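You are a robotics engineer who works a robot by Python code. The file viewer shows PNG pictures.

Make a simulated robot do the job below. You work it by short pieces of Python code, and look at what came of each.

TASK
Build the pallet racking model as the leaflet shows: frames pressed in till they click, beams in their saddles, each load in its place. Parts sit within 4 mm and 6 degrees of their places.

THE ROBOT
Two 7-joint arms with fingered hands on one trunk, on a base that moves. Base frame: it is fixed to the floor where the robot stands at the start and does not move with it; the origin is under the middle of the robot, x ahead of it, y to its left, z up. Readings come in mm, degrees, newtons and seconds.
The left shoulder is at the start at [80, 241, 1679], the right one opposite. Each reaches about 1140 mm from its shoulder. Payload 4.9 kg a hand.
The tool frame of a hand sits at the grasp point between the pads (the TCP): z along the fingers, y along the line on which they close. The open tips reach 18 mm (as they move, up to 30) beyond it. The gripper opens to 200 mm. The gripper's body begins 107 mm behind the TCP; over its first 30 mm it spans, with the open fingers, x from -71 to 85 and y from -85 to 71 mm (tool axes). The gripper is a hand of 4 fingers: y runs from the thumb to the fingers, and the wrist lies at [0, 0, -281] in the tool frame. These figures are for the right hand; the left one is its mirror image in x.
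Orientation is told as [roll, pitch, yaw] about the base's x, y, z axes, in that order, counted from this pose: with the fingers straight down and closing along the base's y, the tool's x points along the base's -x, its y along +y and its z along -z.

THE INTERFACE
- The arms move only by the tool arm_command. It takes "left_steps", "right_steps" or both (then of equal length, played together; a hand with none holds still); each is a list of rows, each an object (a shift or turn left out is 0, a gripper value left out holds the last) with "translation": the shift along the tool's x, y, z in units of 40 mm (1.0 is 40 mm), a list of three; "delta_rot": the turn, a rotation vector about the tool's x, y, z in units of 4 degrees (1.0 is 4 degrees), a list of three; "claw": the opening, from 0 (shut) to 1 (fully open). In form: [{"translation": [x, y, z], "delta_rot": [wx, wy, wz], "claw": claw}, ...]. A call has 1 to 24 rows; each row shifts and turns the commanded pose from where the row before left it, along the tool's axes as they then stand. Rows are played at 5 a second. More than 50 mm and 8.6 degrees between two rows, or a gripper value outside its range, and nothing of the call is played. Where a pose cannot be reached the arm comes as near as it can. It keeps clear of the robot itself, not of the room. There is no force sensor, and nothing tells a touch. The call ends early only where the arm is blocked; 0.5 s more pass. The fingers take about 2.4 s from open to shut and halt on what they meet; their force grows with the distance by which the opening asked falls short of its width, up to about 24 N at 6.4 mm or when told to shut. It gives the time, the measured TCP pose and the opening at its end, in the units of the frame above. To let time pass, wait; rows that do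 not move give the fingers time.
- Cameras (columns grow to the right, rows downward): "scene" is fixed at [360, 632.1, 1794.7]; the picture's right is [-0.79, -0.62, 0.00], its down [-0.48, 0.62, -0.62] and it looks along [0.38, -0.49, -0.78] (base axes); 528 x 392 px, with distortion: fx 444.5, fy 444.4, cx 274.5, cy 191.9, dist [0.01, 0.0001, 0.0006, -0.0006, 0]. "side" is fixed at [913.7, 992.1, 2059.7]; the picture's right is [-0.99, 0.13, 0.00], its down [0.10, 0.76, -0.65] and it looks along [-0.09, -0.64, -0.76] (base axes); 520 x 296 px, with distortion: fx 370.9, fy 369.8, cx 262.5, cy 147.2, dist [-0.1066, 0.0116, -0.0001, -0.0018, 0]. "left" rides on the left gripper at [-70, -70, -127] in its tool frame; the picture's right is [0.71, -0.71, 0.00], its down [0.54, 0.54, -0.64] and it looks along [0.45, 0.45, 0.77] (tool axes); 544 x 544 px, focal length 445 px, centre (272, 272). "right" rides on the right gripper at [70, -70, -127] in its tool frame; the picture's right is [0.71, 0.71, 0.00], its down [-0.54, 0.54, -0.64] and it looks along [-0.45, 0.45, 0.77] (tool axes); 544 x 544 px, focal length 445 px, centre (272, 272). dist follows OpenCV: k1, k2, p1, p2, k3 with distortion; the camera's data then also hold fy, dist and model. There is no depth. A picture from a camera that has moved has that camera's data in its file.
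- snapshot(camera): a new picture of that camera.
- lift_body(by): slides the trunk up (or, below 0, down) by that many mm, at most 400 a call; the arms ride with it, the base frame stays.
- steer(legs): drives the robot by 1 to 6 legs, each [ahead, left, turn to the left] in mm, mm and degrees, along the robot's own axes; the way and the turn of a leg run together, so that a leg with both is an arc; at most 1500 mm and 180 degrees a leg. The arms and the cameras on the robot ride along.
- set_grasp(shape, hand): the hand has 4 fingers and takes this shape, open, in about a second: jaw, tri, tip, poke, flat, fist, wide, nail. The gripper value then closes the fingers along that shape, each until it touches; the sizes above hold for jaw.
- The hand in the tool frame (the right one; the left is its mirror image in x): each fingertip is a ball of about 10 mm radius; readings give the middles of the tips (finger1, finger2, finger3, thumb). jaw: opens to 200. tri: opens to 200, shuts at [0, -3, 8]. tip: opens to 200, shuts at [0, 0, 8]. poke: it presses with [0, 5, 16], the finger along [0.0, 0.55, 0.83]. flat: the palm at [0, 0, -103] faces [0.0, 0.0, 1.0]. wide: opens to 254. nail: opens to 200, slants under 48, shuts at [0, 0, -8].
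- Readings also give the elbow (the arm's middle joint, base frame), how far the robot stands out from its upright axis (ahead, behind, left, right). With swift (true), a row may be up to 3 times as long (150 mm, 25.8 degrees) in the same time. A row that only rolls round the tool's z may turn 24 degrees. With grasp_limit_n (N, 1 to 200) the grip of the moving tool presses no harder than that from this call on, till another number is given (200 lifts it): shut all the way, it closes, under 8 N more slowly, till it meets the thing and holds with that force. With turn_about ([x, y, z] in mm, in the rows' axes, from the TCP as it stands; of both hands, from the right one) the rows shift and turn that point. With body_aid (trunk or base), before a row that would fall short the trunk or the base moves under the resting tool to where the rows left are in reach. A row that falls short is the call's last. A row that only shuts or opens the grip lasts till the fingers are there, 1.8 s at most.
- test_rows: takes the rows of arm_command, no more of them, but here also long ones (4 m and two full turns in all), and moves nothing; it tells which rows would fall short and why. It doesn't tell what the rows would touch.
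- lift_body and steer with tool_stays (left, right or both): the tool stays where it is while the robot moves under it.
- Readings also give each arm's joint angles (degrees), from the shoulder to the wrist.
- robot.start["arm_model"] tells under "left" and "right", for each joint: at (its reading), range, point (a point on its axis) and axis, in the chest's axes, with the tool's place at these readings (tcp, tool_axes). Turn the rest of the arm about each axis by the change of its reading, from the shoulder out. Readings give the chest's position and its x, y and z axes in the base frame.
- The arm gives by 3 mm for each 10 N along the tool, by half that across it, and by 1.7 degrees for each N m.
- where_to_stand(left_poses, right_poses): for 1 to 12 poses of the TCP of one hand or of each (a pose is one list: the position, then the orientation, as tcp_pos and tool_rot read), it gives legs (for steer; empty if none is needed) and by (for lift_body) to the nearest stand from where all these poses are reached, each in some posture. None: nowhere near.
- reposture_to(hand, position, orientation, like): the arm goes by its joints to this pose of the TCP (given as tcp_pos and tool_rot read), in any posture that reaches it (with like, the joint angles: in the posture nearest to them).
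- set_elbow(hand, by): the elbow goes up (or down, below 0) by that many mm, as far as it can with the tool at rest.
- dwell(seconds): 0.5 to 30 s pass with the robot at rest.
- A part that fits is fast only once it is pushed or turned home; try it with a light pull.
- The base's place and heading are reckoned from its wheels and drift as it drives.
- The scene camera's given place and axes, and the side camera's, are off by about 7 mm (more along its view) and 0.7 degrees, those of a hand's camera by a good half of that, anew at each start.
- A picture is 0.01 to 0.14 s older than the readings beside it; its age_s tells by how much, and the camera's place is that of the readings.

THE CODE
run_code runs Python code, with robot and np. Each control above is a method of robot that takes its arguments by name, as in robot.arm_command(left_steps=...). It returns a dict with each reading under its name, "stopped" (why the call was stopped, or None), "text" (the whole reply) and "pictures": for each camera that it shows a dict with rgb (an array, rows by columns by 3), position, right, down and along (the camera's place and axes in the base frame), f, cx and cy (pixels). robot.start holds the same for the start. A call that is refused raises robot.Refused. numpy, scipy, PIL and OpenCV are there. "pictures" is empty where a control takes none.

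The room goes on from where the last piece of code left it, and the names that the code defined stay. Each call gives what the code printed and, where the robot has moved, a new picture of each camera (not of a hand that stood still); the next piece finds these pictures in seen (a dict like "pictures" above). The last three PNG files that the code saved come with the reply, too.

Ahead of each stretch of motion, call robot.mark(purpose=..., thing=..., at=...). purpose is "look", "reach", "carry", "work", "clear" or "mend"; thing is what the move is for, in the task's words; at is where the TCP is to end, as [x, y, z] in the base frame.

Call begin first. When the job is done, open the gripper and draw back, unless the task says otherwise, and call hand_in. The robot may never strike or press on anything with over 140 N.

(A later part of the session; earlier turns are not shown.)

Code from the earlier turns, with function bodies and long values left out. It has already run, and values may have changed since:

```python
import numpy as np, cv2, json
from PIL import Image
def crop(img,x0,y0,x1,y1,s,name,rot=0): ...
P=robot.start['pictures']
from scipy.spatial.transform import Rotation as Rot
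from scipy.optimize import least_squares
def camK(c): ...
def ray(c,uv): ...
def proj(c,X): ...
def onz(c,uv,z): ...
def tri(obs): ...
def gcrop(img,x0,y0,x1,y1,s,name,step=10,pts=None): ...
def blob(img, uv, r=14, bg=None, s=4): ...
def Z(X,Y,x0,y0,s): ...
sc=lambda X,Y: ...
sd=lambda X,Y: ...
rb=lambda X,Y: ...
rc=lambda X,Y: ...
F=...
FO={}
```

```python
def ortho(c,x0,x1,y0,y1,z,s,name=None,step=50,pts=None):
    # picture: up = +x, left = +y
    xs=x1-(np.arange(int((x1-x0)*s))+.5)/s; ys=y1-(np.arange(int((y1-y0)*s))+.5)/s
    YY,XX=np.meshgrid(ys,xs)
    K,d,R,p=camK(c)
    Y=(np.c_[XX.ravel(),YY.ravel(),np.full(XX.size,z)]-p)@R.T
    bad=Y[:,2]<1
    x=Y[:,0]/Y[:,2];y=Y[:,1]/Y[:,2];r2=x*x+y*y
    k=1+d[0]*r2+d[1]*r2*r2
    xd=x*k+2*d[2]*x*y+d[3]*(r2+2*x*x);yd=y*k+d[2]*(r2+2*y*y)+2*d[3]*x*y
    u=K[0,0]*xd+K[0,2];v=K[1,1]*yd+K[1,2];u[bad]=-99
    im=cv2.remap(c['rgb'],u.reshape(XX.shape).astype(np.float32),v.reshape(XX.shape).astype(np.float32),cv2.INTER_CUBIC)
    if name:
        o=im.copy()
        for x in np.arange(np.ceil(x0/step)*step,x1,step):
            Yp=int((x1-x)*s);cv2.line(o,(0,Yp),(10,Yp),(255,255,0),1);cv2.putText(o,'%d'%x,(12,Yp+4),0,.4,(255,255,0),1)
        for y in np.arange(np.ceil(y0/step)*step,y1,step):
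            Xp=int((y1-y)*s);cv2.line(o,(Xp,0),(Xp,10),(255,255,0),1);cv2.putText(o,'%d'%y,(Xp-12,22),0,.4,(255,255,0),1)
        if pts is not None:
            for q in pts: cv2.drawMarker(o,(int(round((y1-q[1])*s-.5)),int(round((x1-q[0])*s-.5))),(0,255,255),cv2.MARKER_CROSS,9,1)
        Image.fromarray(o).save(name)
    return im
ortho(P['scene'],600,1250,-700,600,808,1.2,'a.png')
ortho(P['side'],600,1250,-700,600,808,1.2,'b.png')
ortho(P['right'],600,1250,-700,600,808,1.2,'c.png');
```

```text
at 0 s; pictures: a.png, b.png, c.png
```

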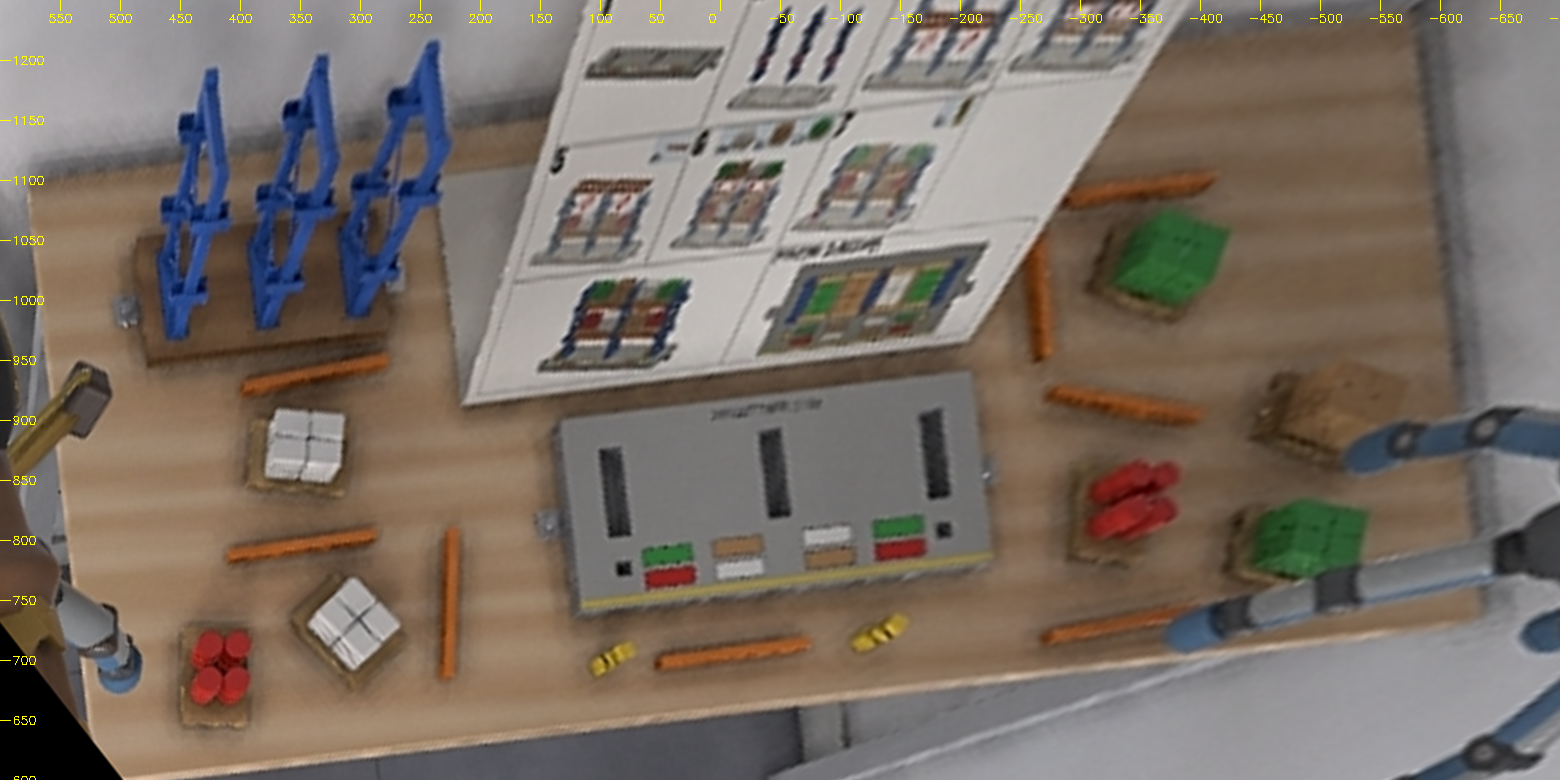

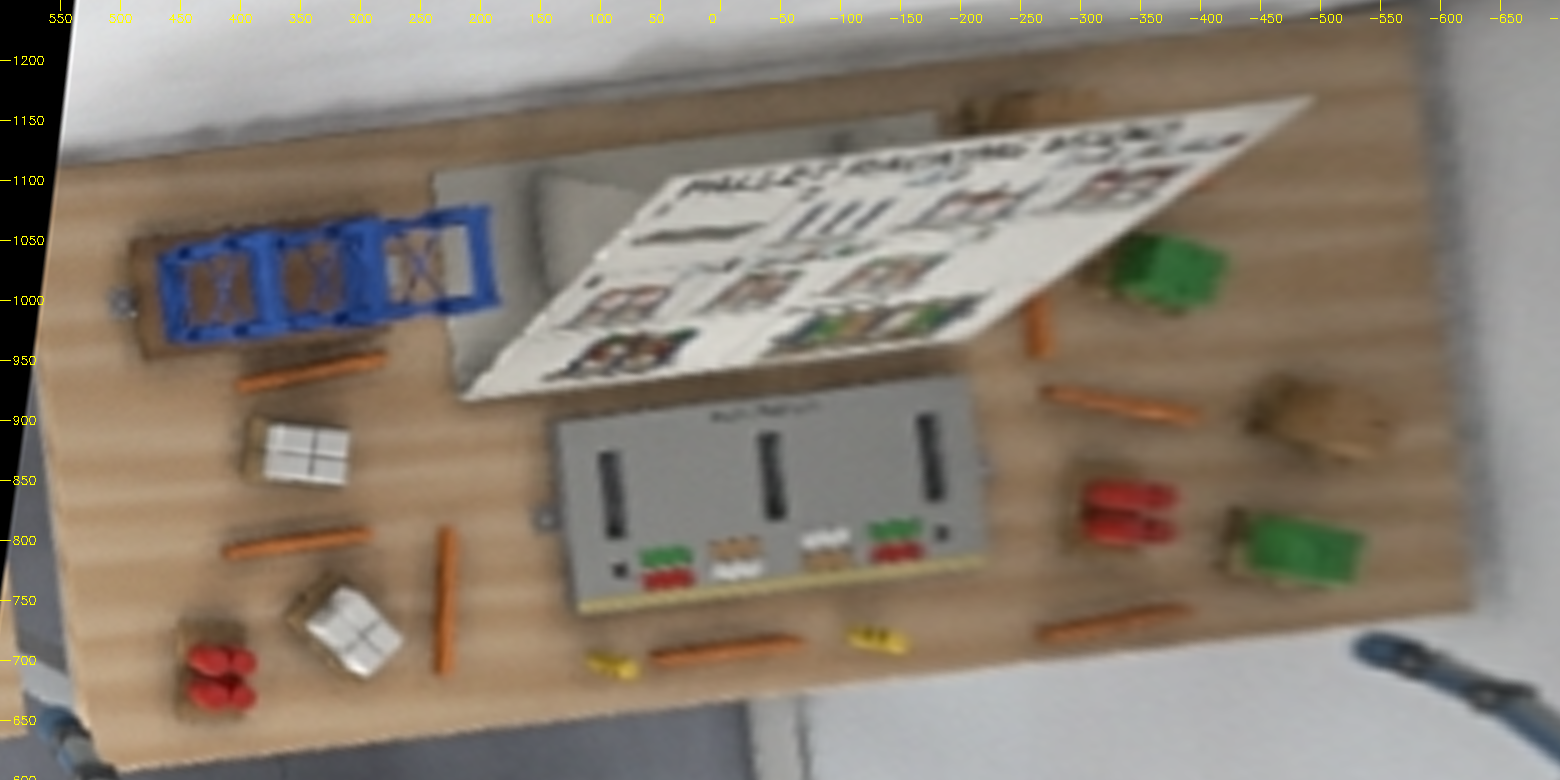

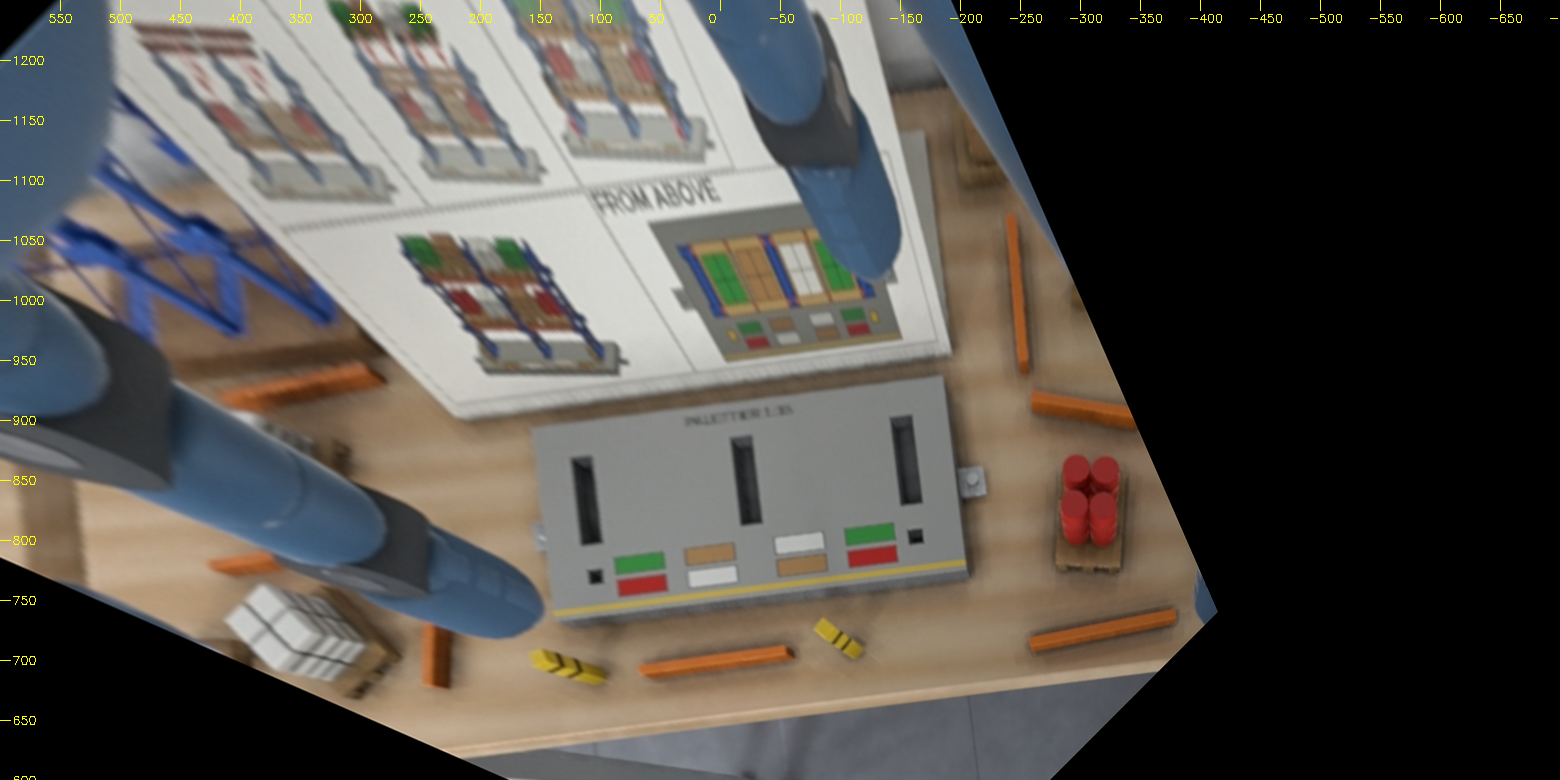

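```python
a6=lambda X,Y:Z(X,Y,130,35,6)
r25=lambda X,Y:Z(X,Y,0,0,2.5)
S=P['scene'];D=P['side'];Rr=P['right']
LC={'TL':[(S,a6(82,603)),(D,sd(231,712))],'TR':[(S,a6(682,65)),(D,sd(153,225))],
'BL':[(S,a6(474,1148)),(D,sd(516,895))],'BR':[(S,a6(946,580)),(D,sd(405,442))]}
LF={}
for k,o in LC.items():
    LF[k],e=tri(o);print(k,LF[k].round(1),e)
print(tri([(S,a6(474,1148)),(D,sd(516,895)),(Rr,r25(906,1066))]))
print(tri([(S,a6(946,580)),(Rr,r25(270,768))]))
f9=lambda X,Y:Z(X,Y,60,165,9)
print('frame3 top far',tri([(S,f9(612,130)),(D,sd(277,900))]))
print('frame3 top near',tri([(S,f9(812,235)),(D,sd(391,878))]))
print('frame2 top far',tri([(S,f9(402,325)),(D,sd(295,1018))]))
print('frame2 top near',tri([(S,f9(600,438)),(D,sd(414,1000))]))
print('frame1 top far',tri([(S,f9(178,538)),(D,sd(315,1143))]))
print('frame1 top near',tri([(S,f9(383,662)),(D,sd(440,1125))]))
print('holder corner',tri([(S,f9(574,1125)),(D,sd(497,1285))]))
print('foot1 near',tri([(S,f9(568,1042)),(D,sd(472,1265))]))
def rect(c,O,U,V,w,h,s):
    us=(np.arange(int(w*s))+.5)/s;vs=(np.arange(int(h*s))+.5)/s
    UU,VV=np.meshgrid(us,vs)
    X=O+UU[...,None]*U+VV[...,None]*V
    uv=proj(c,X.reshape(-1,3)).reshape(UU.shape+(2,)).astype(np.float32)
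    return cv2.remap(c['rgb'],uv[...,0],uv[...,1],cv2.INTER_CUBIC)
U=(LF['TR']-LF['TL']+LF['BR']-LF['BL'])/2;w=np.linalg.norm(U);U/=w
V=(LF['BL']-LF['TL']+LF['BR']-LF['TR'])/2;h=np.linalg.norm(V);V/=h
print(w,h,U,V)
Image.fromarray(rect(S,LF['TL']-10*U-10*V,U,V,w+20,h+20,3)).save('a.png')
Image.fromarray(rect(Rr,LF['TL']-30*U+80*V,U,V,w+60,h-60,3.2)).save('b.png')
```

```text
TL [1063.6  231.7 1065. ] [1.7, 1.7]
TR [1115.3 -186.6 1066.6] [1.3, 1.3]
BL [916.5 209.9 801.9] [1.0, 1.0]
BR [ 966.9 -207.4  806.9] [0.0, 0.0]
(array([909.83827446, 216.49118974, 810.36759315]), [2.1, 7.2, 8.7])
(array([ 955.65790732, -195.85730969,  815.03430182]), [5.6, 5.6])
frame3 top far (array([1049.28036026,  313.75258002,  994.40071612]), [0.9, 0.9])
frame3 top near (array([985.68583402, 303.56906067, 988.98091876]), [1.2, 1.2])
frame2 top far (array([1041.52712921,  388.49701857,  993.1179399 ]), [1.3, 1.3])
frame2 top near (array([978.01919224, 380.8670738 , 987.88504507]), [2.9, 2.9])
frame1 top far (array([1033.43329484,  462.59475022,  991.31451157]), [1.1, 1.1])
frame1 top near (array([969.29652363, 455.25265429, 985.03020624]), [3.2, 3.2])
holder corner (array([951.46651755, 473.62963429, 799.52687295]), [0.1, 0.1])
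foot1 near (array([965.33702298, 461.65078542, 808.9800325 ]), [1.8, 1.8])
420.908434188228 301.06289587086417 [ 0.12125261 -0.99259178  0.00770513] [-0.4908583  -0.07073693 -0.86836307]
at 0 s; pictures: a.png, b.png
```

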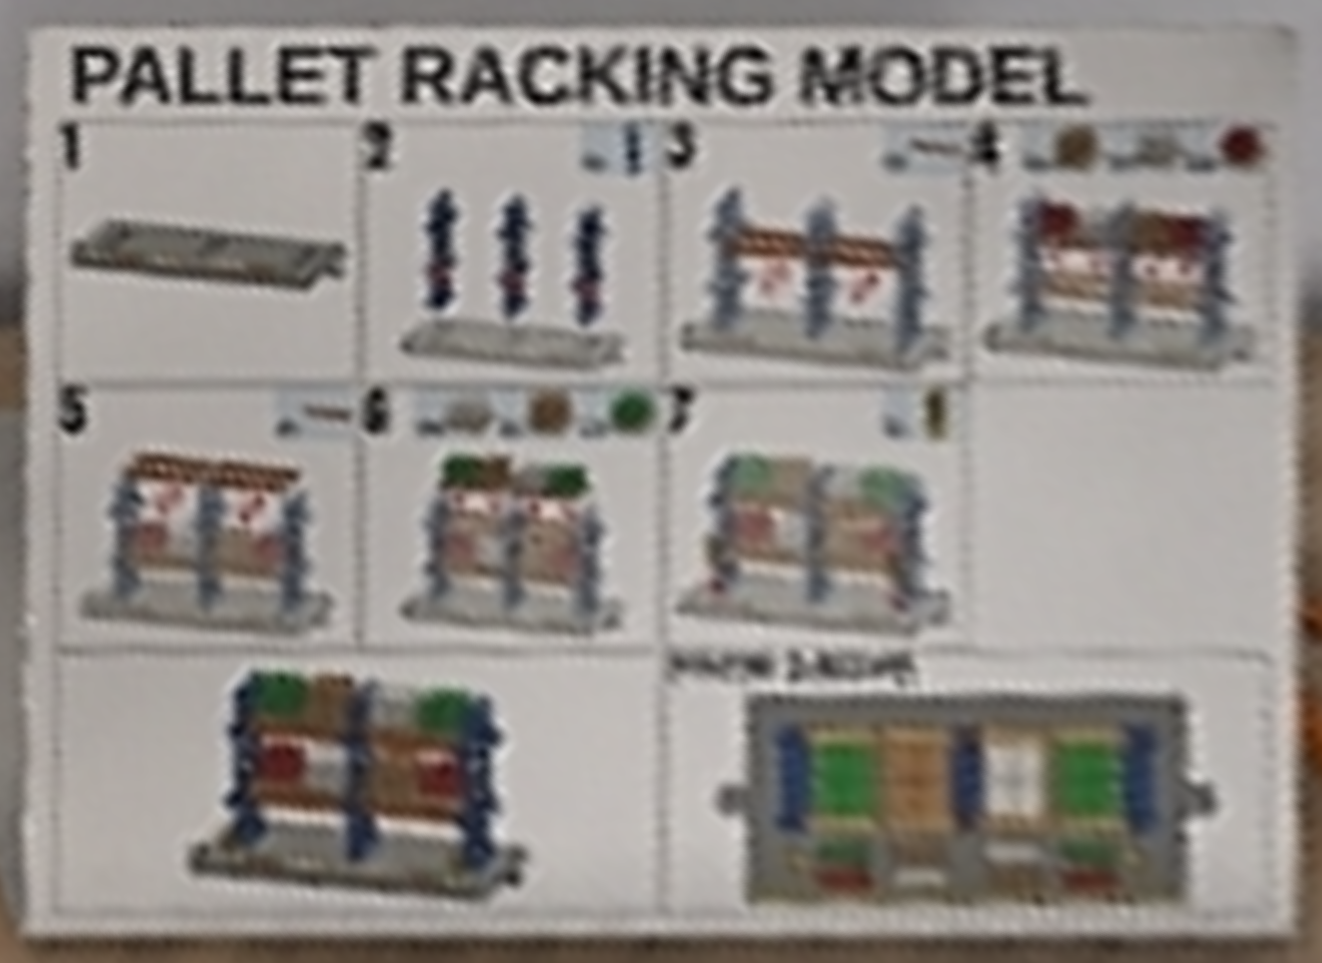

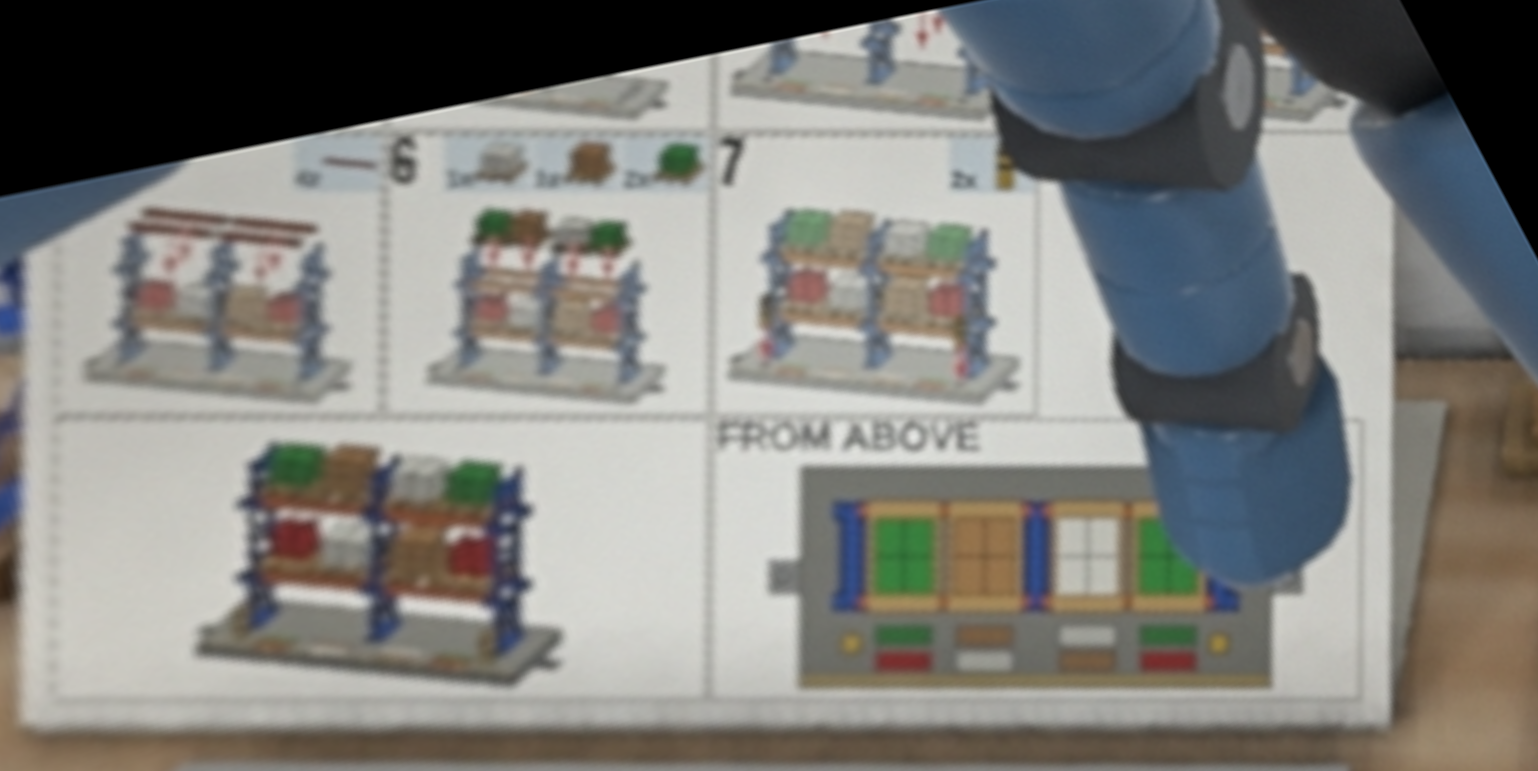

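```python
gcrop(S['rgb'],350,0,500,150,8,'a.png')
gcrop(D['rgb'],240,0,520,296,4,'b.png',20)
gcrop(S['rgb'],280,0,528,392,3,'c.png',20)
def Rtool(rpy):
    return Rot.from_euler('xyz',rpy,degrees=True).as_matrix()@np.diag([-1.,1,-1])
st=robot.start
for h in('left','right'):
    R=Rtool(st[h+'_tool_rot']);p=np.array(st[h+'_tcp_pos'])
    c=P[h]
    print(h,R.T@(c['position']-p),[ (R.T@c[k]).round(4) for k in('right','down','along')])
    T=p+np.array(st[h+'_fingertips'])@R.T
    print(proj(S,T).round(1),proj(D,T).round(1),proj(c,T).round(1))
```

```text
left [ -69.77945841  -67.6        -126.42198062] [array([ 0.7077, -0.7065,  0.001 ]), array([ 0.5415,  0.5415, -0.6431]), array([0.4538, 0.4557, 0.7658])]
[[ 85.8 384.4]
 [ 68.4 513.2]
 [192.  494.7]
 [191.4 371.1]] [[325.9 277.9]
 [378.1 312.3]
 [403.8 265.6]
 [354.4 235.6]] [[-24.5  -5.3]
 [115.9 370.7]
 [437.2 370.8]
 [577.7  -5.3]]
right [  69.00433547  -68.14271498 -127.46102181] [array([7.085e-01, 7.057e-01, 3.000e-04]), array([-0.5399,  0.5422, -0.6438]), array([-0.4545,  0.4559,  0.7652])]
[[445.7 129.3]
 [383.8 134.8]
 [367.5  93.8]
 [424.7  89.2]] [[314.1  74.3]
 [294.3  92.8]
 [264.4  78.4]
 [285.1  61.2]] [[564.5  -4.1]
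 [429.6 366.7]
 [110.2 366.9]
 [-27.4  -5.2]]
at 0 s; pictures: a.png, b.png, c.png
```

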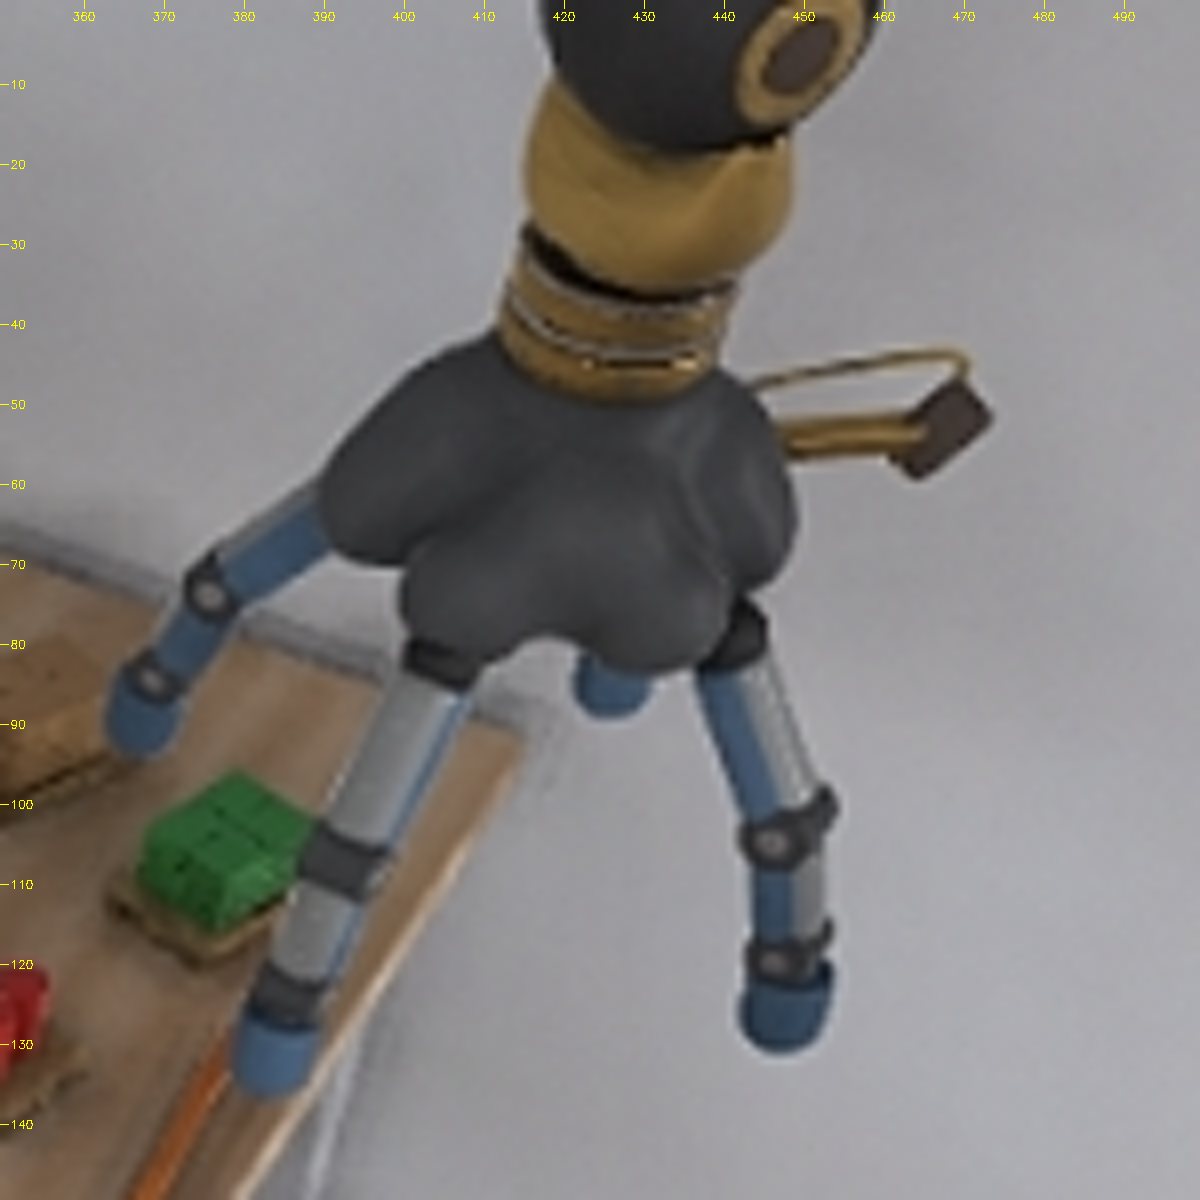

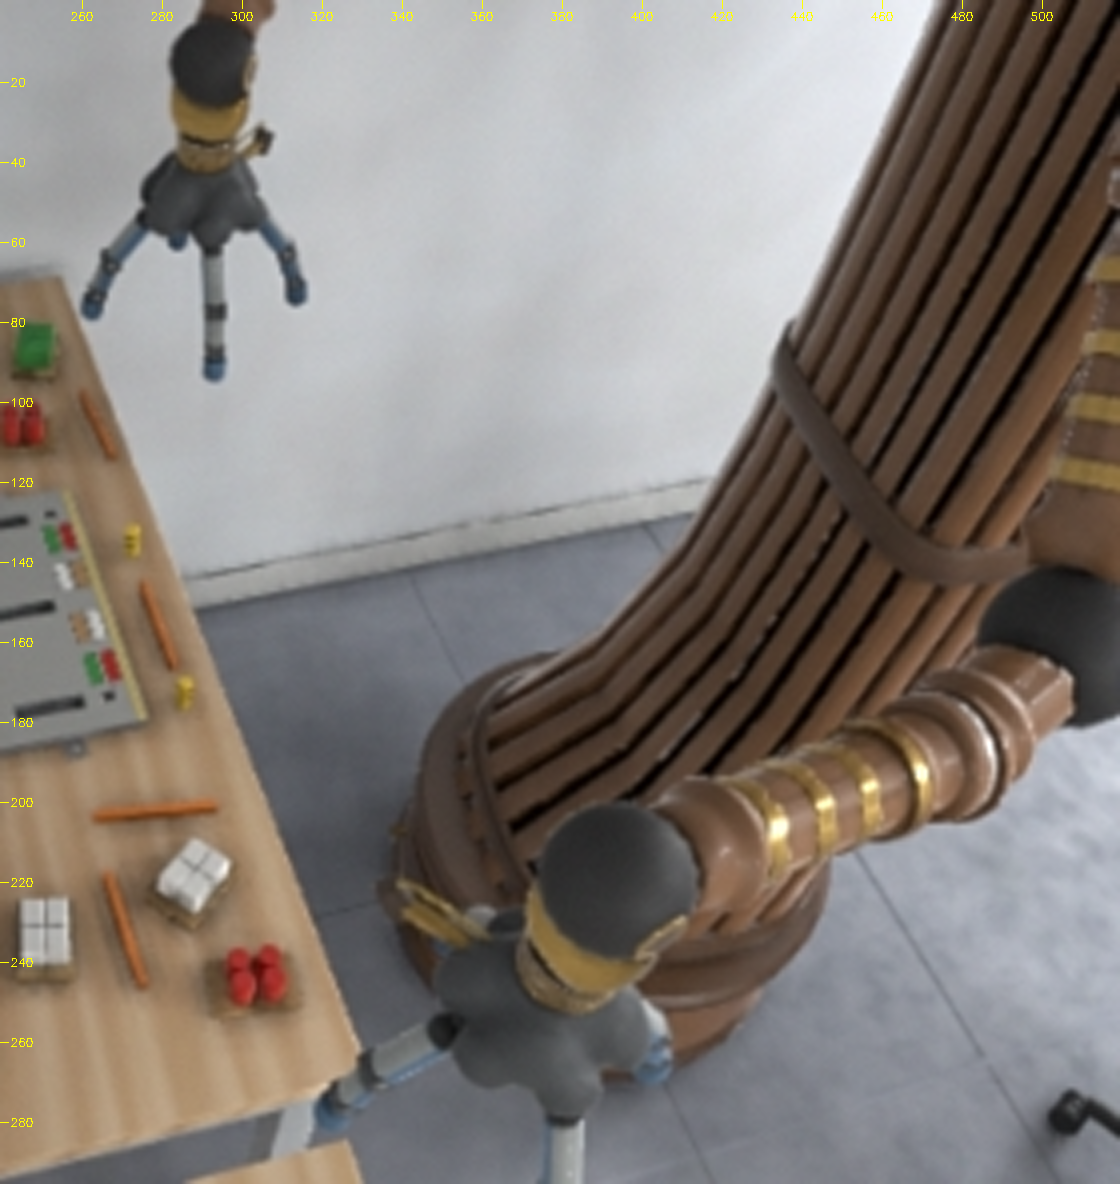

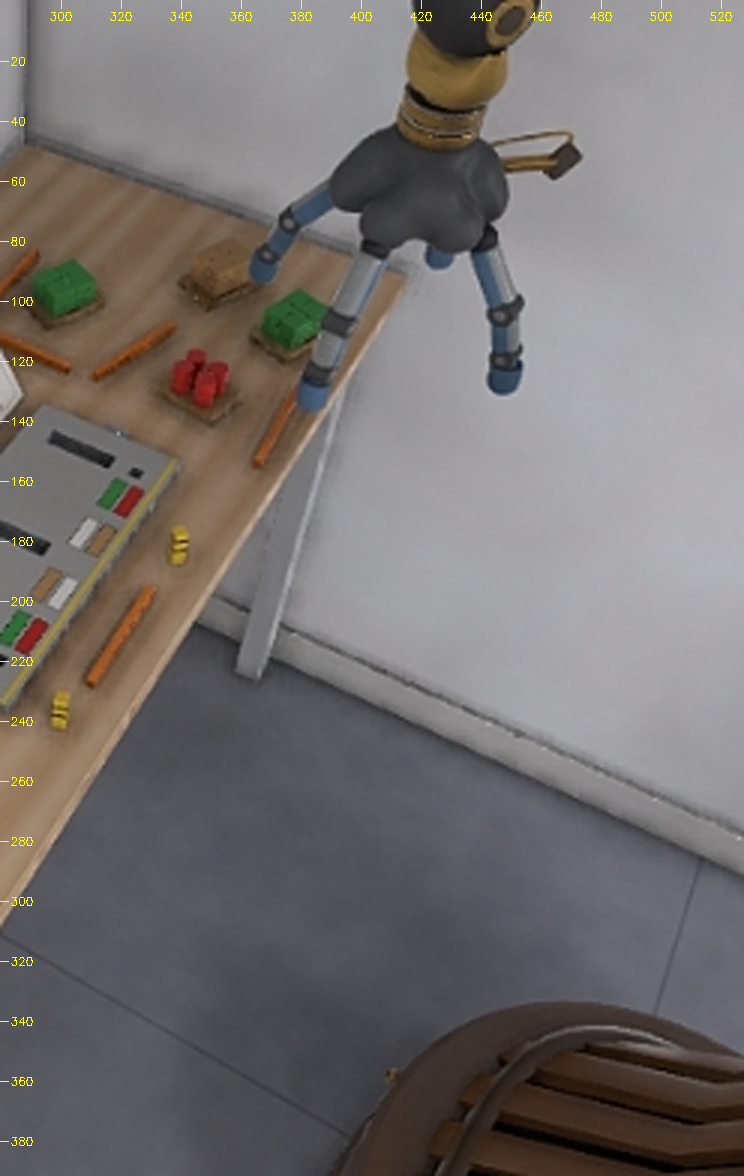

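```python
c3=lambda X,Y:Z(X,Y,280,0,3)
b4=lambda X,Y:Z(X,Y,240,0,4)
a8=lambda X,Y:Z(X,Y,350,0,8)
print('wall floor scene',onz(S,[c3(200,625),c3(470,738),c3(740,878)],0).round())
print('wall floor side',onz(D,[b4(200,610),b4(690,512)],0).round())
print('table corners',onz(S,[c3(26,146),c3(406,274)],805).round(), onz(D,[sd(632,87),sd(65,168)],805).round())
R=Rtool(st['right_tool_rot']);p=np.array(st['right_tcp_pos'])
def onplane(c,uv,p0,n):
    o,v=ray(c,uv);return o+v*(((p0-o)@n)/(v@n))[:,None]
X=onplane(S,[a8(335,500),a8(210,594),a8(155,680),a8(140,725),a8(735,635),a8(772,843),a8(772,962),a8(785,1015)],p,R[:,1])
print(((X-p)@R).round())
print('wrist',tri([(S,a8(675,20)),(D,b4(212,62))]))
AM=st['arm_model']
for h in AM:
    pts=np.array(AM[h]['point']);print(h,np.linalg.norm(pts[3]-pts[1]),np.linalg.norm(pts[5]-pts[3]))
import inspect
print([m for m in dir(robot) if not m.startswith('_')])
```

```text
wall floor scene [[ 896. -635.    0.]
 [ 445. -709.    0.]
 [  33. -732.    0.]]
wall floor side [[ 495. -673.    0.]
 [-501. -790.    0.]]
table corners [[1240. -576.  805.]
 [ 740. -643.  805.]] [[ 740. -627.  805.]
 [1248. -583.  805.]]
[[ -66.    0. -109.]
 [ -98.   -0.  -60.]
 [-111.   -0.  -21.]
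 [-113.    0.   -2.]
 [  59.   -0. -118.]
 [  89.   -0.  -59.]
 [ 102.   -0.  -19.]
 [ 111.    0.   -3.]]
wrist (array([ 635.87535486, -241.51520509, 1336.78453292]), [4.5, 4.5])
left 449.0856154454293 414.87985007710364
right 449.1008461359208 414.8789100448467
['Refused', 'start']
at 0 s; pictures: none, as the robot has not moved
```

```python
def fk(h,q):
    m=AM[h];R=np.eye(3);t=np.zeros(3);pts=[]
    for i in range(7):
        a=np.array(m['axis'][i]);a=a/np.linalg.norm(a);p=np.array(m['point'][i])
        pts.append(R@p+t)
        Ri=Rot.from_rotvec(a*np.radians(q[i]-m['at'][i])).as_matrix()
        t=R@(p-Ri@p)+t;R=R@Ri
    return R@np.array(m['tcp'])+t,R@np.array(m['tool_axes']).T,np.array(pts)
def Rz(a): return Rot.from_euler('z',a,degrees=True).as_matrix()
def ik(h,p,R,chest,hd,q0,w=0.02):
    Rc=Rz(hd);pl=Rc.T@(np.array(p)-chest);Rl=Rc.T@R
    lo,hi=np.array(AM[h]['range']).T
    def f(q):
        a,b,_=fk(h,q)
        return np.r_[a-pl,Rot.from_matrix(b@Rl.T).as_rotvec()*300,w*(q-q0)]
    r=least_squares(f,np.clip(q0,lo+3,hi-3),bounds=(lo+2,hi-2))
    a,b,pts=fk(h,r.x)
    return r.x,np.linalg.norm(r.fun[:6]),Rc@pts[3]+chest
TL=[([1000,459,985],[0,0,-128]),([1017,308,985],[0,0,-128]),([831,97,1000],[0,0,-128]),([862,-163,1000],[0,0,-128]),([937,338,820],[0,0,-125]),([747,225,820],[0,0,-45]),([705,-8,820],[0,0,-128]),([688,420,845],[0,0,-90]),([868,350,845],[0,0,0]),([870,35,890],[0,0,-128]),([770,90,850],[0,-25,-128])]
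TR=[([730,-330,820],[0,0,-35]),([1090,-350,820],[0,0,-38]),([1010,-262,820],[0,0,-128]),([1130,-230,845],[0,-20,-83]),([790,-465,845],[0,0,0]),([895,-485,845],[0,0,-30]),([1020,-355,845],[0,0,-110]),([885,-95,890],[0,0,-38]),([850,-70,1000],[0,0,-83]),([712,-115,850],[0,0,-38])]
for bx,by,dz in[(250,0,-250),(300,10,-200),(300,10,-300),(330,10,-150)]:
    ch=np.array([bx+5,by,1678.6+dz]);print('---',bx,by,dz)
    for h,T in(('left',TL),('right',TR)):
        for p_,r_ in T:
            q,e,el=ik(h,p_,Rtool(r_),ch,7,np.array(AM[h]['at']))
            print(h[0],p_,round(e,1),q.round().astype(int),el.round().astype(int))
print(robot.where_to_stand(left_poses=[a+b for a,b in TL],right_poses=[a+b for a,b in TR])['text'])
```

```text
--- 250 0 -250
l [1000, 459, 985] 0.0 [ 41  60 -67  70  54 -99 -25] [ 591  518 1224]
l [1017, 308, 985] 0.0 [  31   59  -67   73   54 -100  -12] [ 633  458 1217]
l [831, 97, 1000] 0.0 [  29   51  -77  108   54 -111   22] [ 606  422 1154]
l [862, -163, 1000] 0.0 [  -7   58  -67   80   54 -104   31] [ 687  206 1207]
l [937, 338, 820] 0.0 [ 43  47 -78  77  46 -90 -12] [ 546  474 1132]
l [747, 225, 820] 0.0 [  69   23  -96  111   24 -107   74] [ 382  404 1017]
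l [705, -8, 820] 0.0 [  30   35  -96  106   36 -100   30] [ 528  365 1062]
l [688, 420, 845] 0.0 [  90   47 -109  117   44  -95   25] [ 301  569 1116]
l [868, 350, 845] 0.0 [  47   29  -62   93   26 -106  102] [ 466  416 1048]
l [870, 35, 890] 0.0 [ 20  47 -78  91  47 -99  18] [ 615  360 1131]
l [770, 90, 850] 0.0 [  41   33  -79   96   58 -101    3] [ 495  405 1058]
r [730, -330, 820] 0.0 [  77   78 -131  119   56  -63    7] [ 532 -628 1311]
r [1090, -350, 820] 0.0 [  41   73 -111   51   89  -64  -32] [ 729 -438 1285]
r [1010, -262, 820] 0.0 [  48   70 -109   75   75  -68   79] [ 697 -477 1268]
r [1130, -230, 845] 0.0 [  20   75 -115   43   79  -72   32] [ 782 -290 1295]
r [790, -465, 845] 0.0 [  77   91 -133  107   75  -49  -47] [ 539 -642 1405]
r [895, -485, 845] 0.0 [  72   84 -124   90   82  -57  -31] [ 576 -617 1356]
r [1020, -355, 845] 0.0 [  53   76 -113   73   82  -65   52] [ 683 -515 1308]
r [885, -95, 890] 0.0 [  42   79 -114  103   73  -70   21] [ 735 -450 1324]
r [850, -70, 1000] 0.0 [  43   84 -106  114   78  -78   73] [ 741 -459 1375]
r [712, -115, 850] 0.0 [  56   66 -122  124   52  -80   33] [ 645 -512 1229]
--- 300 10 -200
l [1000, 459, 985] 0.0 [ 48  55 -73  79  52 -98 -22] [ 594  541 1234]
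l [1017, 308, 985] 0.0 [ 37  54 -73  82  51 -99  -8] [ 643  483 1227]
l [831, 97, 1000] 0.0 [  34   45  -85  113   49 -109   24] [ 619  436 1169]
l [862, -163, 1000] 0.0 [  -7   53  -71   85   50 -102   35] [ 714  220 1221]
l [937, 338, 820] 0.0 [ 49  43 -86  82  43 -87 -10] [ 553  487 1153]
l [747, 225, 820] 0.0 [  46  -11  -50  112   -9 -105   39] [ 339  191 1035]
l [705, -8, 820] 0.0 [  34   32 -105  106   31  -96   32] [ 547  375 1094]
l [688, 420, 845] 0.0 [  94   52 -121  118   43  -86   29] [ 318  597 1187]
l [868, 350, 845] 0.0 [  56   20  -67   96   19 -104   97] [ 460  390 1065]
l [870, 35, 890] 0.0 [ 23  42 -84  94  42 -97  20] [ 630  372 1149]
l [770, 90, 850] 0.0 [ 51  28 -89  98  53 -98   1] [ 496  411 1084]
r [730, -330, 820] 0.0 [  83   74 -138  119   48  -61    7] [ 539 -622 1325]
r [1090, -350, 820] 0.0 [  47   71 -115   58   85  -59  -28] [ 752 -458 1315]
r [1010, -262, 820] 0.0 [  55   63 -108   80   64  -70   79] [ 699 -485 1262]
r [1130, -230, 845] 0.0 [  26   72 -116   53   72  -70   39] [ 816 -322 1323]
r [790, -465, 845] 0.0 [  79   89 -140  108   68  -44  -44] [ 574 -636 1435]
r [895, -485, 845] 0.0 [  75   82 -129   92   78  -52  -29] [ 601 -616 1387]
r [1020, -355, 845] 0.0 [  59   71 -114   78   74  -64   54] [ 695 -527 1318]
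r [885, -95, 890] 0.0 [  46   72 -117  106   64  -71   24] [ 755 -458 1323]
r [850, -70, 1000] 0.0 [  48   73 -107  119   67  -85   75] [ 753 -470 1336]
r [712, -115, 850] 0.0 [  62   60 -130  124   43  -80   33] [ 646 -512 1233]
--- 300 10 -300
l [1000, 459, 985] 0.0 [  48   60  -68   85   57 -106  -19] [ 608  558 1172]
l [1017, 308, 985] 0.0 [  36   59  -68   87   57 -107   -5] [ 662  497 1165]
l [831, 97, 1000] 0.0 [  30   56  -80  117   63 -113   33] [ 672  452 1137]
l [862, -163, 1000] 0.0 [  -7   59  -67   89   57 -109   39] [ 740  216 1164]
l [937, 338, 820] 0.0 [ 50  47 -83  92  47 -97  -6] [ 562  514 1080]
l [747, 225, 820] 0.0 [  74   28 -105  122   29 -112   82] [419 449 980]
l [705, -8, 820] 0.0 [  30   35  -98  116   37 -107   37] [ 578  377 1013]
l [688, 420, 845] 0.0 [  95   52 -112  128   48  -99   30] [ 316  600 1092]
l [868, 350, 845] 0.0 [  57   29  -71  106   31 -113  107] [486 448 997]
l [870, 35, 890] 0.0 [  22   47  -79  102   49 -106   25] [ 660  382 1082]
l [770, 90, 850] 0.0 [  47   31  -83  108   60 -106   10] [ 522  425 1001]
r [730, -330, 820] 0.0 [  84   83 -131  130   55  -65    9] [ 539 -643 1295]
r [1090, -350, 820] 0.0 [  51   79 -114   71   87  -64  -22] [ 747 -498 1282]
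r [1010, -262, 820] 0.0 [  57   72 -108   90   71  -73   84] [ 710 -518 1231]
r [1130, -230, 845] 0.0 [  31   81 -115   66   75  -77   43] [ 824 -364 1290]
r [790, -465, 845] 0.0 [  83   97 -133  117   75  -49  -46] [ 545 -648 1406]
r [895, -485, 845] 0.0 [  78   90 -124  101   82  -57  -28] [ 583 -634 1354]
r [1020, -355, 845] 0.0 [  61   81 -113   88   81  -67   58] [ 696 -554 1292]
r [885, -95, 890] 0.0 [  46   82 -113  114   73  -73   27] [ 772 -472 1302]
r [850, -70, 1000] 0.0 [  45   91 -105  124   82  -78   79] [ 782 -469 1374]
r [712, -115, 850] 0.0 [  60   68 -122  135   52  -85   38] [ 681 -524 1192]
--- 330 10 -150
l [1000, 459, 985] 0.0 [ 53  51 -77  82  50 -95 -22] [ 594  542 1257]
l [1017, 308, 985] 0.0 [ 41  50 -77  84  49 -96  -8] [ 643  487 1249]
l [831, 97, 1000] 0.0 [  39   42  -92  114   44 -106   24] [ 616  441 1196]
l [862, -163, 1000] 0.0 [ -6  48 -74  86  47 -99  36] [ 723  226 1243]
l [937, 338, 820] 0.0 [ 53  40 -91  81  40 -83 -10] [ 558  483 1185]
l [747, 225, 820] 0.0 [ 41 -16 -42 109 -11 -97  36] [ 336  167 1091]
l [705, -8, 820] 0.0 [  37   30 -113  103   28  -90   34] [ 559  379 1137]
l [688, 420, 845] 0.0 [  50  -15  -23  115   -6 -101  -36] [ 351  182 1087]
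l [868, 350, 845] 0.0 [  64   13  -71   95   12 -100   91] [ 454  352 1097]
l [870, 35, 890] 0.0 [ 27  37 -89  94  38 -94  20] [ 630  373 1176]
l [770, 90, 850] 0.0 [ 58  27 -99  97  51 -92   0] [ 500  415 1127]
r [730, -330, 820] 0.0 [  85   69 -143  115   42  -59    7] [ 546 -614 1341]
r [1090, -350, 820] 0.0 [  48   67 -118   58   83  -56  -26] [ 768 -458 1338]
r [1010, -262, 820] 0.0 [  58   56 -108   79   58  -69   78] [ 698 -478 1269]
r [1130, -230, 845] 0.0 [  27   68 -117   54   68  -68   42] [ 832 -324 1342]
r [790, -465, 845] 0.0 [  79   84 -145  105   62  -41  -41] [ 597 -634 1452]
r [895, -485, 845] 0.0 [  76   78 -133   91   74  -48  -27] [ 621 -613 1410]
r [1020, -355, 845] 0.0 [  62   65 -115   78   69  -63   54] [ 700 -525 1328]
r [885, -95, 890] 0.0 [  48   66 -120  105   57  -71   24] [ 761 -459 1328]
r [850, -70, 1000] 0.0 [  52   62 -109  120   57  -89   73] [ 742 -469 1311]
r [712, -115, 850] 0.0 [  66   56 -136  121   36  -78   32] [ 646 -506 1252]
legs: [[450.0, 0.0, 0.0]]
by: -200.0
at 0 s; pictures: scene, side
```

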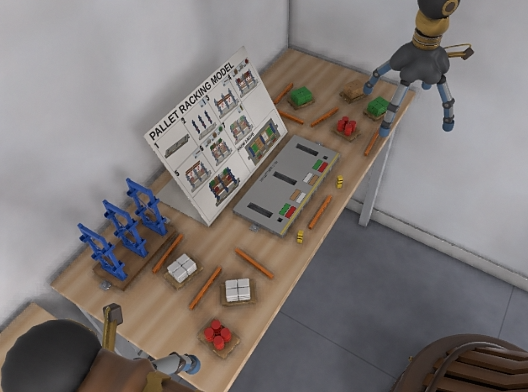

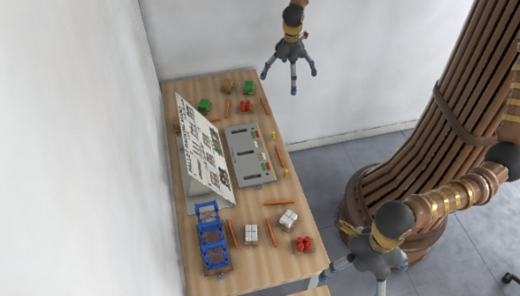

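```python
LOG=[]
last=dict(robot.start)
def show(r,hs=('left','right')):
    global last
    last=r
    s='t=%.1f stop=%s'%(r['time'],r['stopped'])
    for h in hs:
        s+='\n %s p=%s r=%s w=%s el=%s q=%s'%(h,r[h+'_tcp_pos'],r[h+'_tool_rot'],r[h+'_grip_width'],np.round(r[h+'_elbow']).astype(int).tolist(),np.round(r[h+'_joint angles']).astype(int).tolist())
    print(s)
robot.mark(purpose='reach',thing='frames',at=[588,655,1104])
r=robot.steer(legs=[[300,50,0]],tool_stays='left');show(r)
print(r['text'][:1500])
```

```text
t=4.6 stop=None
 left p=[584.9, 654.5, 1106.0] r=[-0.1, 0.1, 0.0] w=199.9 el=[264, 419, 1257] q=[106, 17, -66, 108, 17, -114, 56]
 right p=[817.8, -217.3, 1052.8] r=[-0.1, 0.2, -0.2] w=199.9 el=[598, -488, 1561] q=[45, 78, -124, 94, 73, -58, -32]
time: 4.6
left_tcp_pos: [584.9, 654.5, 1106.0]
left_tool_rot: [-0.1, 0.1, 0.0]
left_grip_width: 199.9
left_shape: jaw
left_fingertips: [[-110.7, 0.3, 8.0], [0.3, 109.6, 7.6], [110.2, -0.1, 7.7], [-0.3, -109.9, 8.2]]
left_joint angles: [106.3, 16.9, -65.9, 107.8, 17.0, -113.9, 55.7]
left_elbow: [264.5, 418.8, 1256.6]
right_tcp_pos: [817.8, -217.3, 1052.8]
right_tool_rot: [-0.1, 0.2, -0.2]
right_grip_width: 199.9
right_shape: jaw
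right_fingertips: [[109.1, -0.5, 7.6], [0.5, 108.5, 7.7], [-109.3, -0.2, 7.9], [-0.2, -109.6, 8.2]]
right_joint angles: [44.6, 77.9, -123.7, 94.4, 72.7, -58.3, -31.5]
right_elbow: [597.7, -488.4, 1560.7]
trunk travel left (down, up): [-697.0, 143.0]
robot x, y, heading: [187.1, 31.1, 0.3]
stands out: [751.0, 300.0, 745.0, 609.0]
chest position: [192.9, 30.9, 1677.6]
chest axes: [[1.0, -0.0008, -0.003], [0.0008, 1.0, -0.0003], [0.003, 0.0003, 1.0]]
cut short: leg 1
at 5 s; pictures: scene, right, side
```

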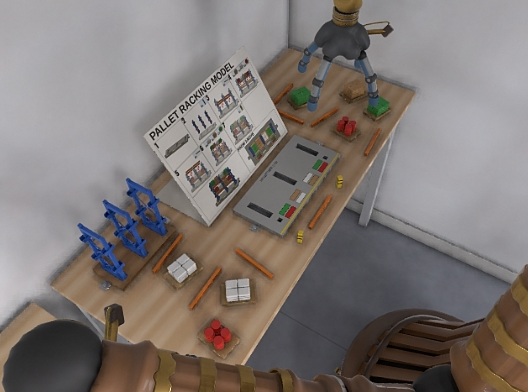

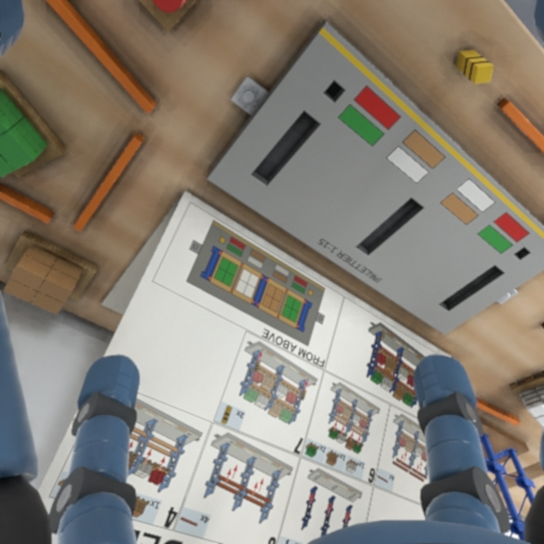

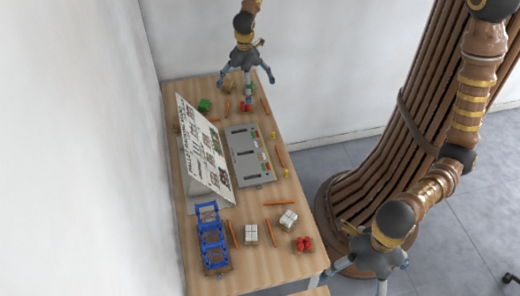

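```python
import copy,pickle
IM={'S0':P['scene'],'D0':P['side'],'R0':P['right'],'L0':P['left']}
RD={'R0':robot.start,'L0':robot.start}
IM['R1']=seen['right'];RD['R1']=last
im=rect(IM['R1'],LF['TL']-30*U+30*V,U,V,w+60,h-10,3.4)
Image.fromarray(im).save('a.png')
gcrop(IM['R1']['rgb'],175,210,335,350,9,'b.png')
from scipy.spatial.transform import Slerp
def rpy(R): return Rot.from_matrix(R@np.diag([-1.,1,-1])).as_euler('xyz',degrees=True)
CMD={}
def sync(h,r=None):
    r=r or last
    CMD[h]=[np.array(r[h+'_tcp_pos'],float),Rtool(r[h+'_tool_rot'])]
def plan(h,wps,v=42.,wv=7.5,blend=0.,ease=True,start=None):
    """wps: list of (p,R[,claw]); returns list of (p,R,claw) one per row"""
    p0,R0=start if start else CMD[h]
    Ps=[np.array(p0,float)];Rs=[R0];Cs=[]
    for w_ in wps:
        Ps.append(np.array(w_[0],float) if w_[0] is not None else Ps[-1]);Rs.append(w_[1] if w_[1] is not None else Rs[-1]);Cs.append(w_[2] if len(w_)>2 else None)
    vs=v if np.ndim(v) else [v]*len(wps)
    T=[0]
    for i in range(len(wps)):
        d=np.linalg.norm(Ps[i+1]-Ps[i]);a=np.degrees(Rot.from_matrix(Rs[i].T@Rs[i+1]).magnitude())
        T.append(T[-1]+max(d/vs[i],a/wv,1e-3))
    T=np.array(T);sl=Slerp(T,Rot.from_matrix(np.array(Rs)));Ps=np.array(Ps)
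    def pos(t):
        return np.array([np.interp(t,T,Ps[:,k]) for k in range(3)])
    if ease and T[-1]>2.5:
        n=int(np.ceil(T[-1]+1));wt=np.ones(n);wt[0]=wt[-1]=.5
    else:
        n=max(1,int(np.ceil(T[-1]-1e-6)));wt=np.ones(n)
    ts=np.minimum(np.cumsum(wt)/wt.sum()*T[-1],T[-1])
    out=[]
    for t in ts:
        b=min(blend,t,T[-1]-t)
        p=np.mean([pos(t+b*s_) for s_ in np.linspace(-1,1,9)],0) if b>0 else pos(t)
        i=min(np.searchsorted(T,t-1e-9)-1,len(Cs)-1);i=max(i,0)
        out.append((p,sl(t).as_matrix(),Cs[i]))
    return out
def torows(h,seq):
    p,R=CMD[h];rows=[]
    for q,Q,c in seq:
        row={'translation':(R.T@(q-p)/40).tolist(),'delta_rot':(np.degrees(Rot.from_matrix(R.T@Q).as_rotvec())/4).tolist()}
        if c is not None: row['claw']=float(c)
        rows.append(row);p,R=q,Q
    return rows
def play(left=None,right=None,quiet=False,**kw):
    global last
    seqs={h:list(s) for h,s in(('left',left),('right',right)) if s}
    n=max(len(s) for s in seqs.values())
    for h,s in seqs.items(): s+= [(s[-1][0],s[-1][1],None)]*(n-len(s))
    k=int(np.ceil(n/24));m=int(np.ceil(n/k))
    for i in range(0,n,m):
        args={h+'_steps':torows(h,s[i:i+m]) for h,s in seqs.items()}
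        r=robot.arm_command(**args,**kw);last=r
        bad=False
        for h,s in seqs.items():
            CMD[h]=[s[i:i+m][-1][0].copy(),s[i:i+m][-1][1].copy()]
            e=np.array(r[h+'_tcp_pos'])-CMD[h][0];ea=np.degrees(Rot.from_matrix(Rtool(r[h+'_tool_rot'])@CMD[h][1].T).as_rotvec())
            LOG.append((h,r['time'],CMD[h][0].copy(),CMD[h][1].copy(),e,ea))
            if not quiet or np.linalg.norm(e)>4: print(' t=%.1f %s cmd'%(r['time'],h[0]),CMD[h][0].round(1),'err',e.round(1),ea.round(1),'w',r[h+'_grip_width'],'el',np.round(r[h+'_elbow']).astype(int),'q',np.round(r[h+'_joint angles']).astype(int))
            if np.linalg.norm(e)>12: bad=True
        extra=[l for l in r['text'].split('\n') if l.split(':')[0] not in robot.start]
        if extra: print(' NOTE',extra)
        if r['stopped'] or bad:
            print('STOPPED',r['stopped']);raise RuntimeError('stopped')
    return r
def test(h,seq):
    t=robot.test_rows(**{h+'_steps':torows(h,seq)})['text'];return t
sync('left');sync('right')
sq=plan('left',[([790,420,1110],Rtool([0,0,-128]))])
print(len(sq),test('left',sq))
```

```text
Traceback (most recent call last):
  File "code11", line 6, in <module>
    im=rect(IM['R1'],LF['TL']-30*U+30*V,U,V,w+60,h-10,3.4)
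                                                 ~^~~
TypeError: unsupported operand type(s) for -: 'str' and 'int'
at 5 s; pictures: none, as the robot has not moved
```

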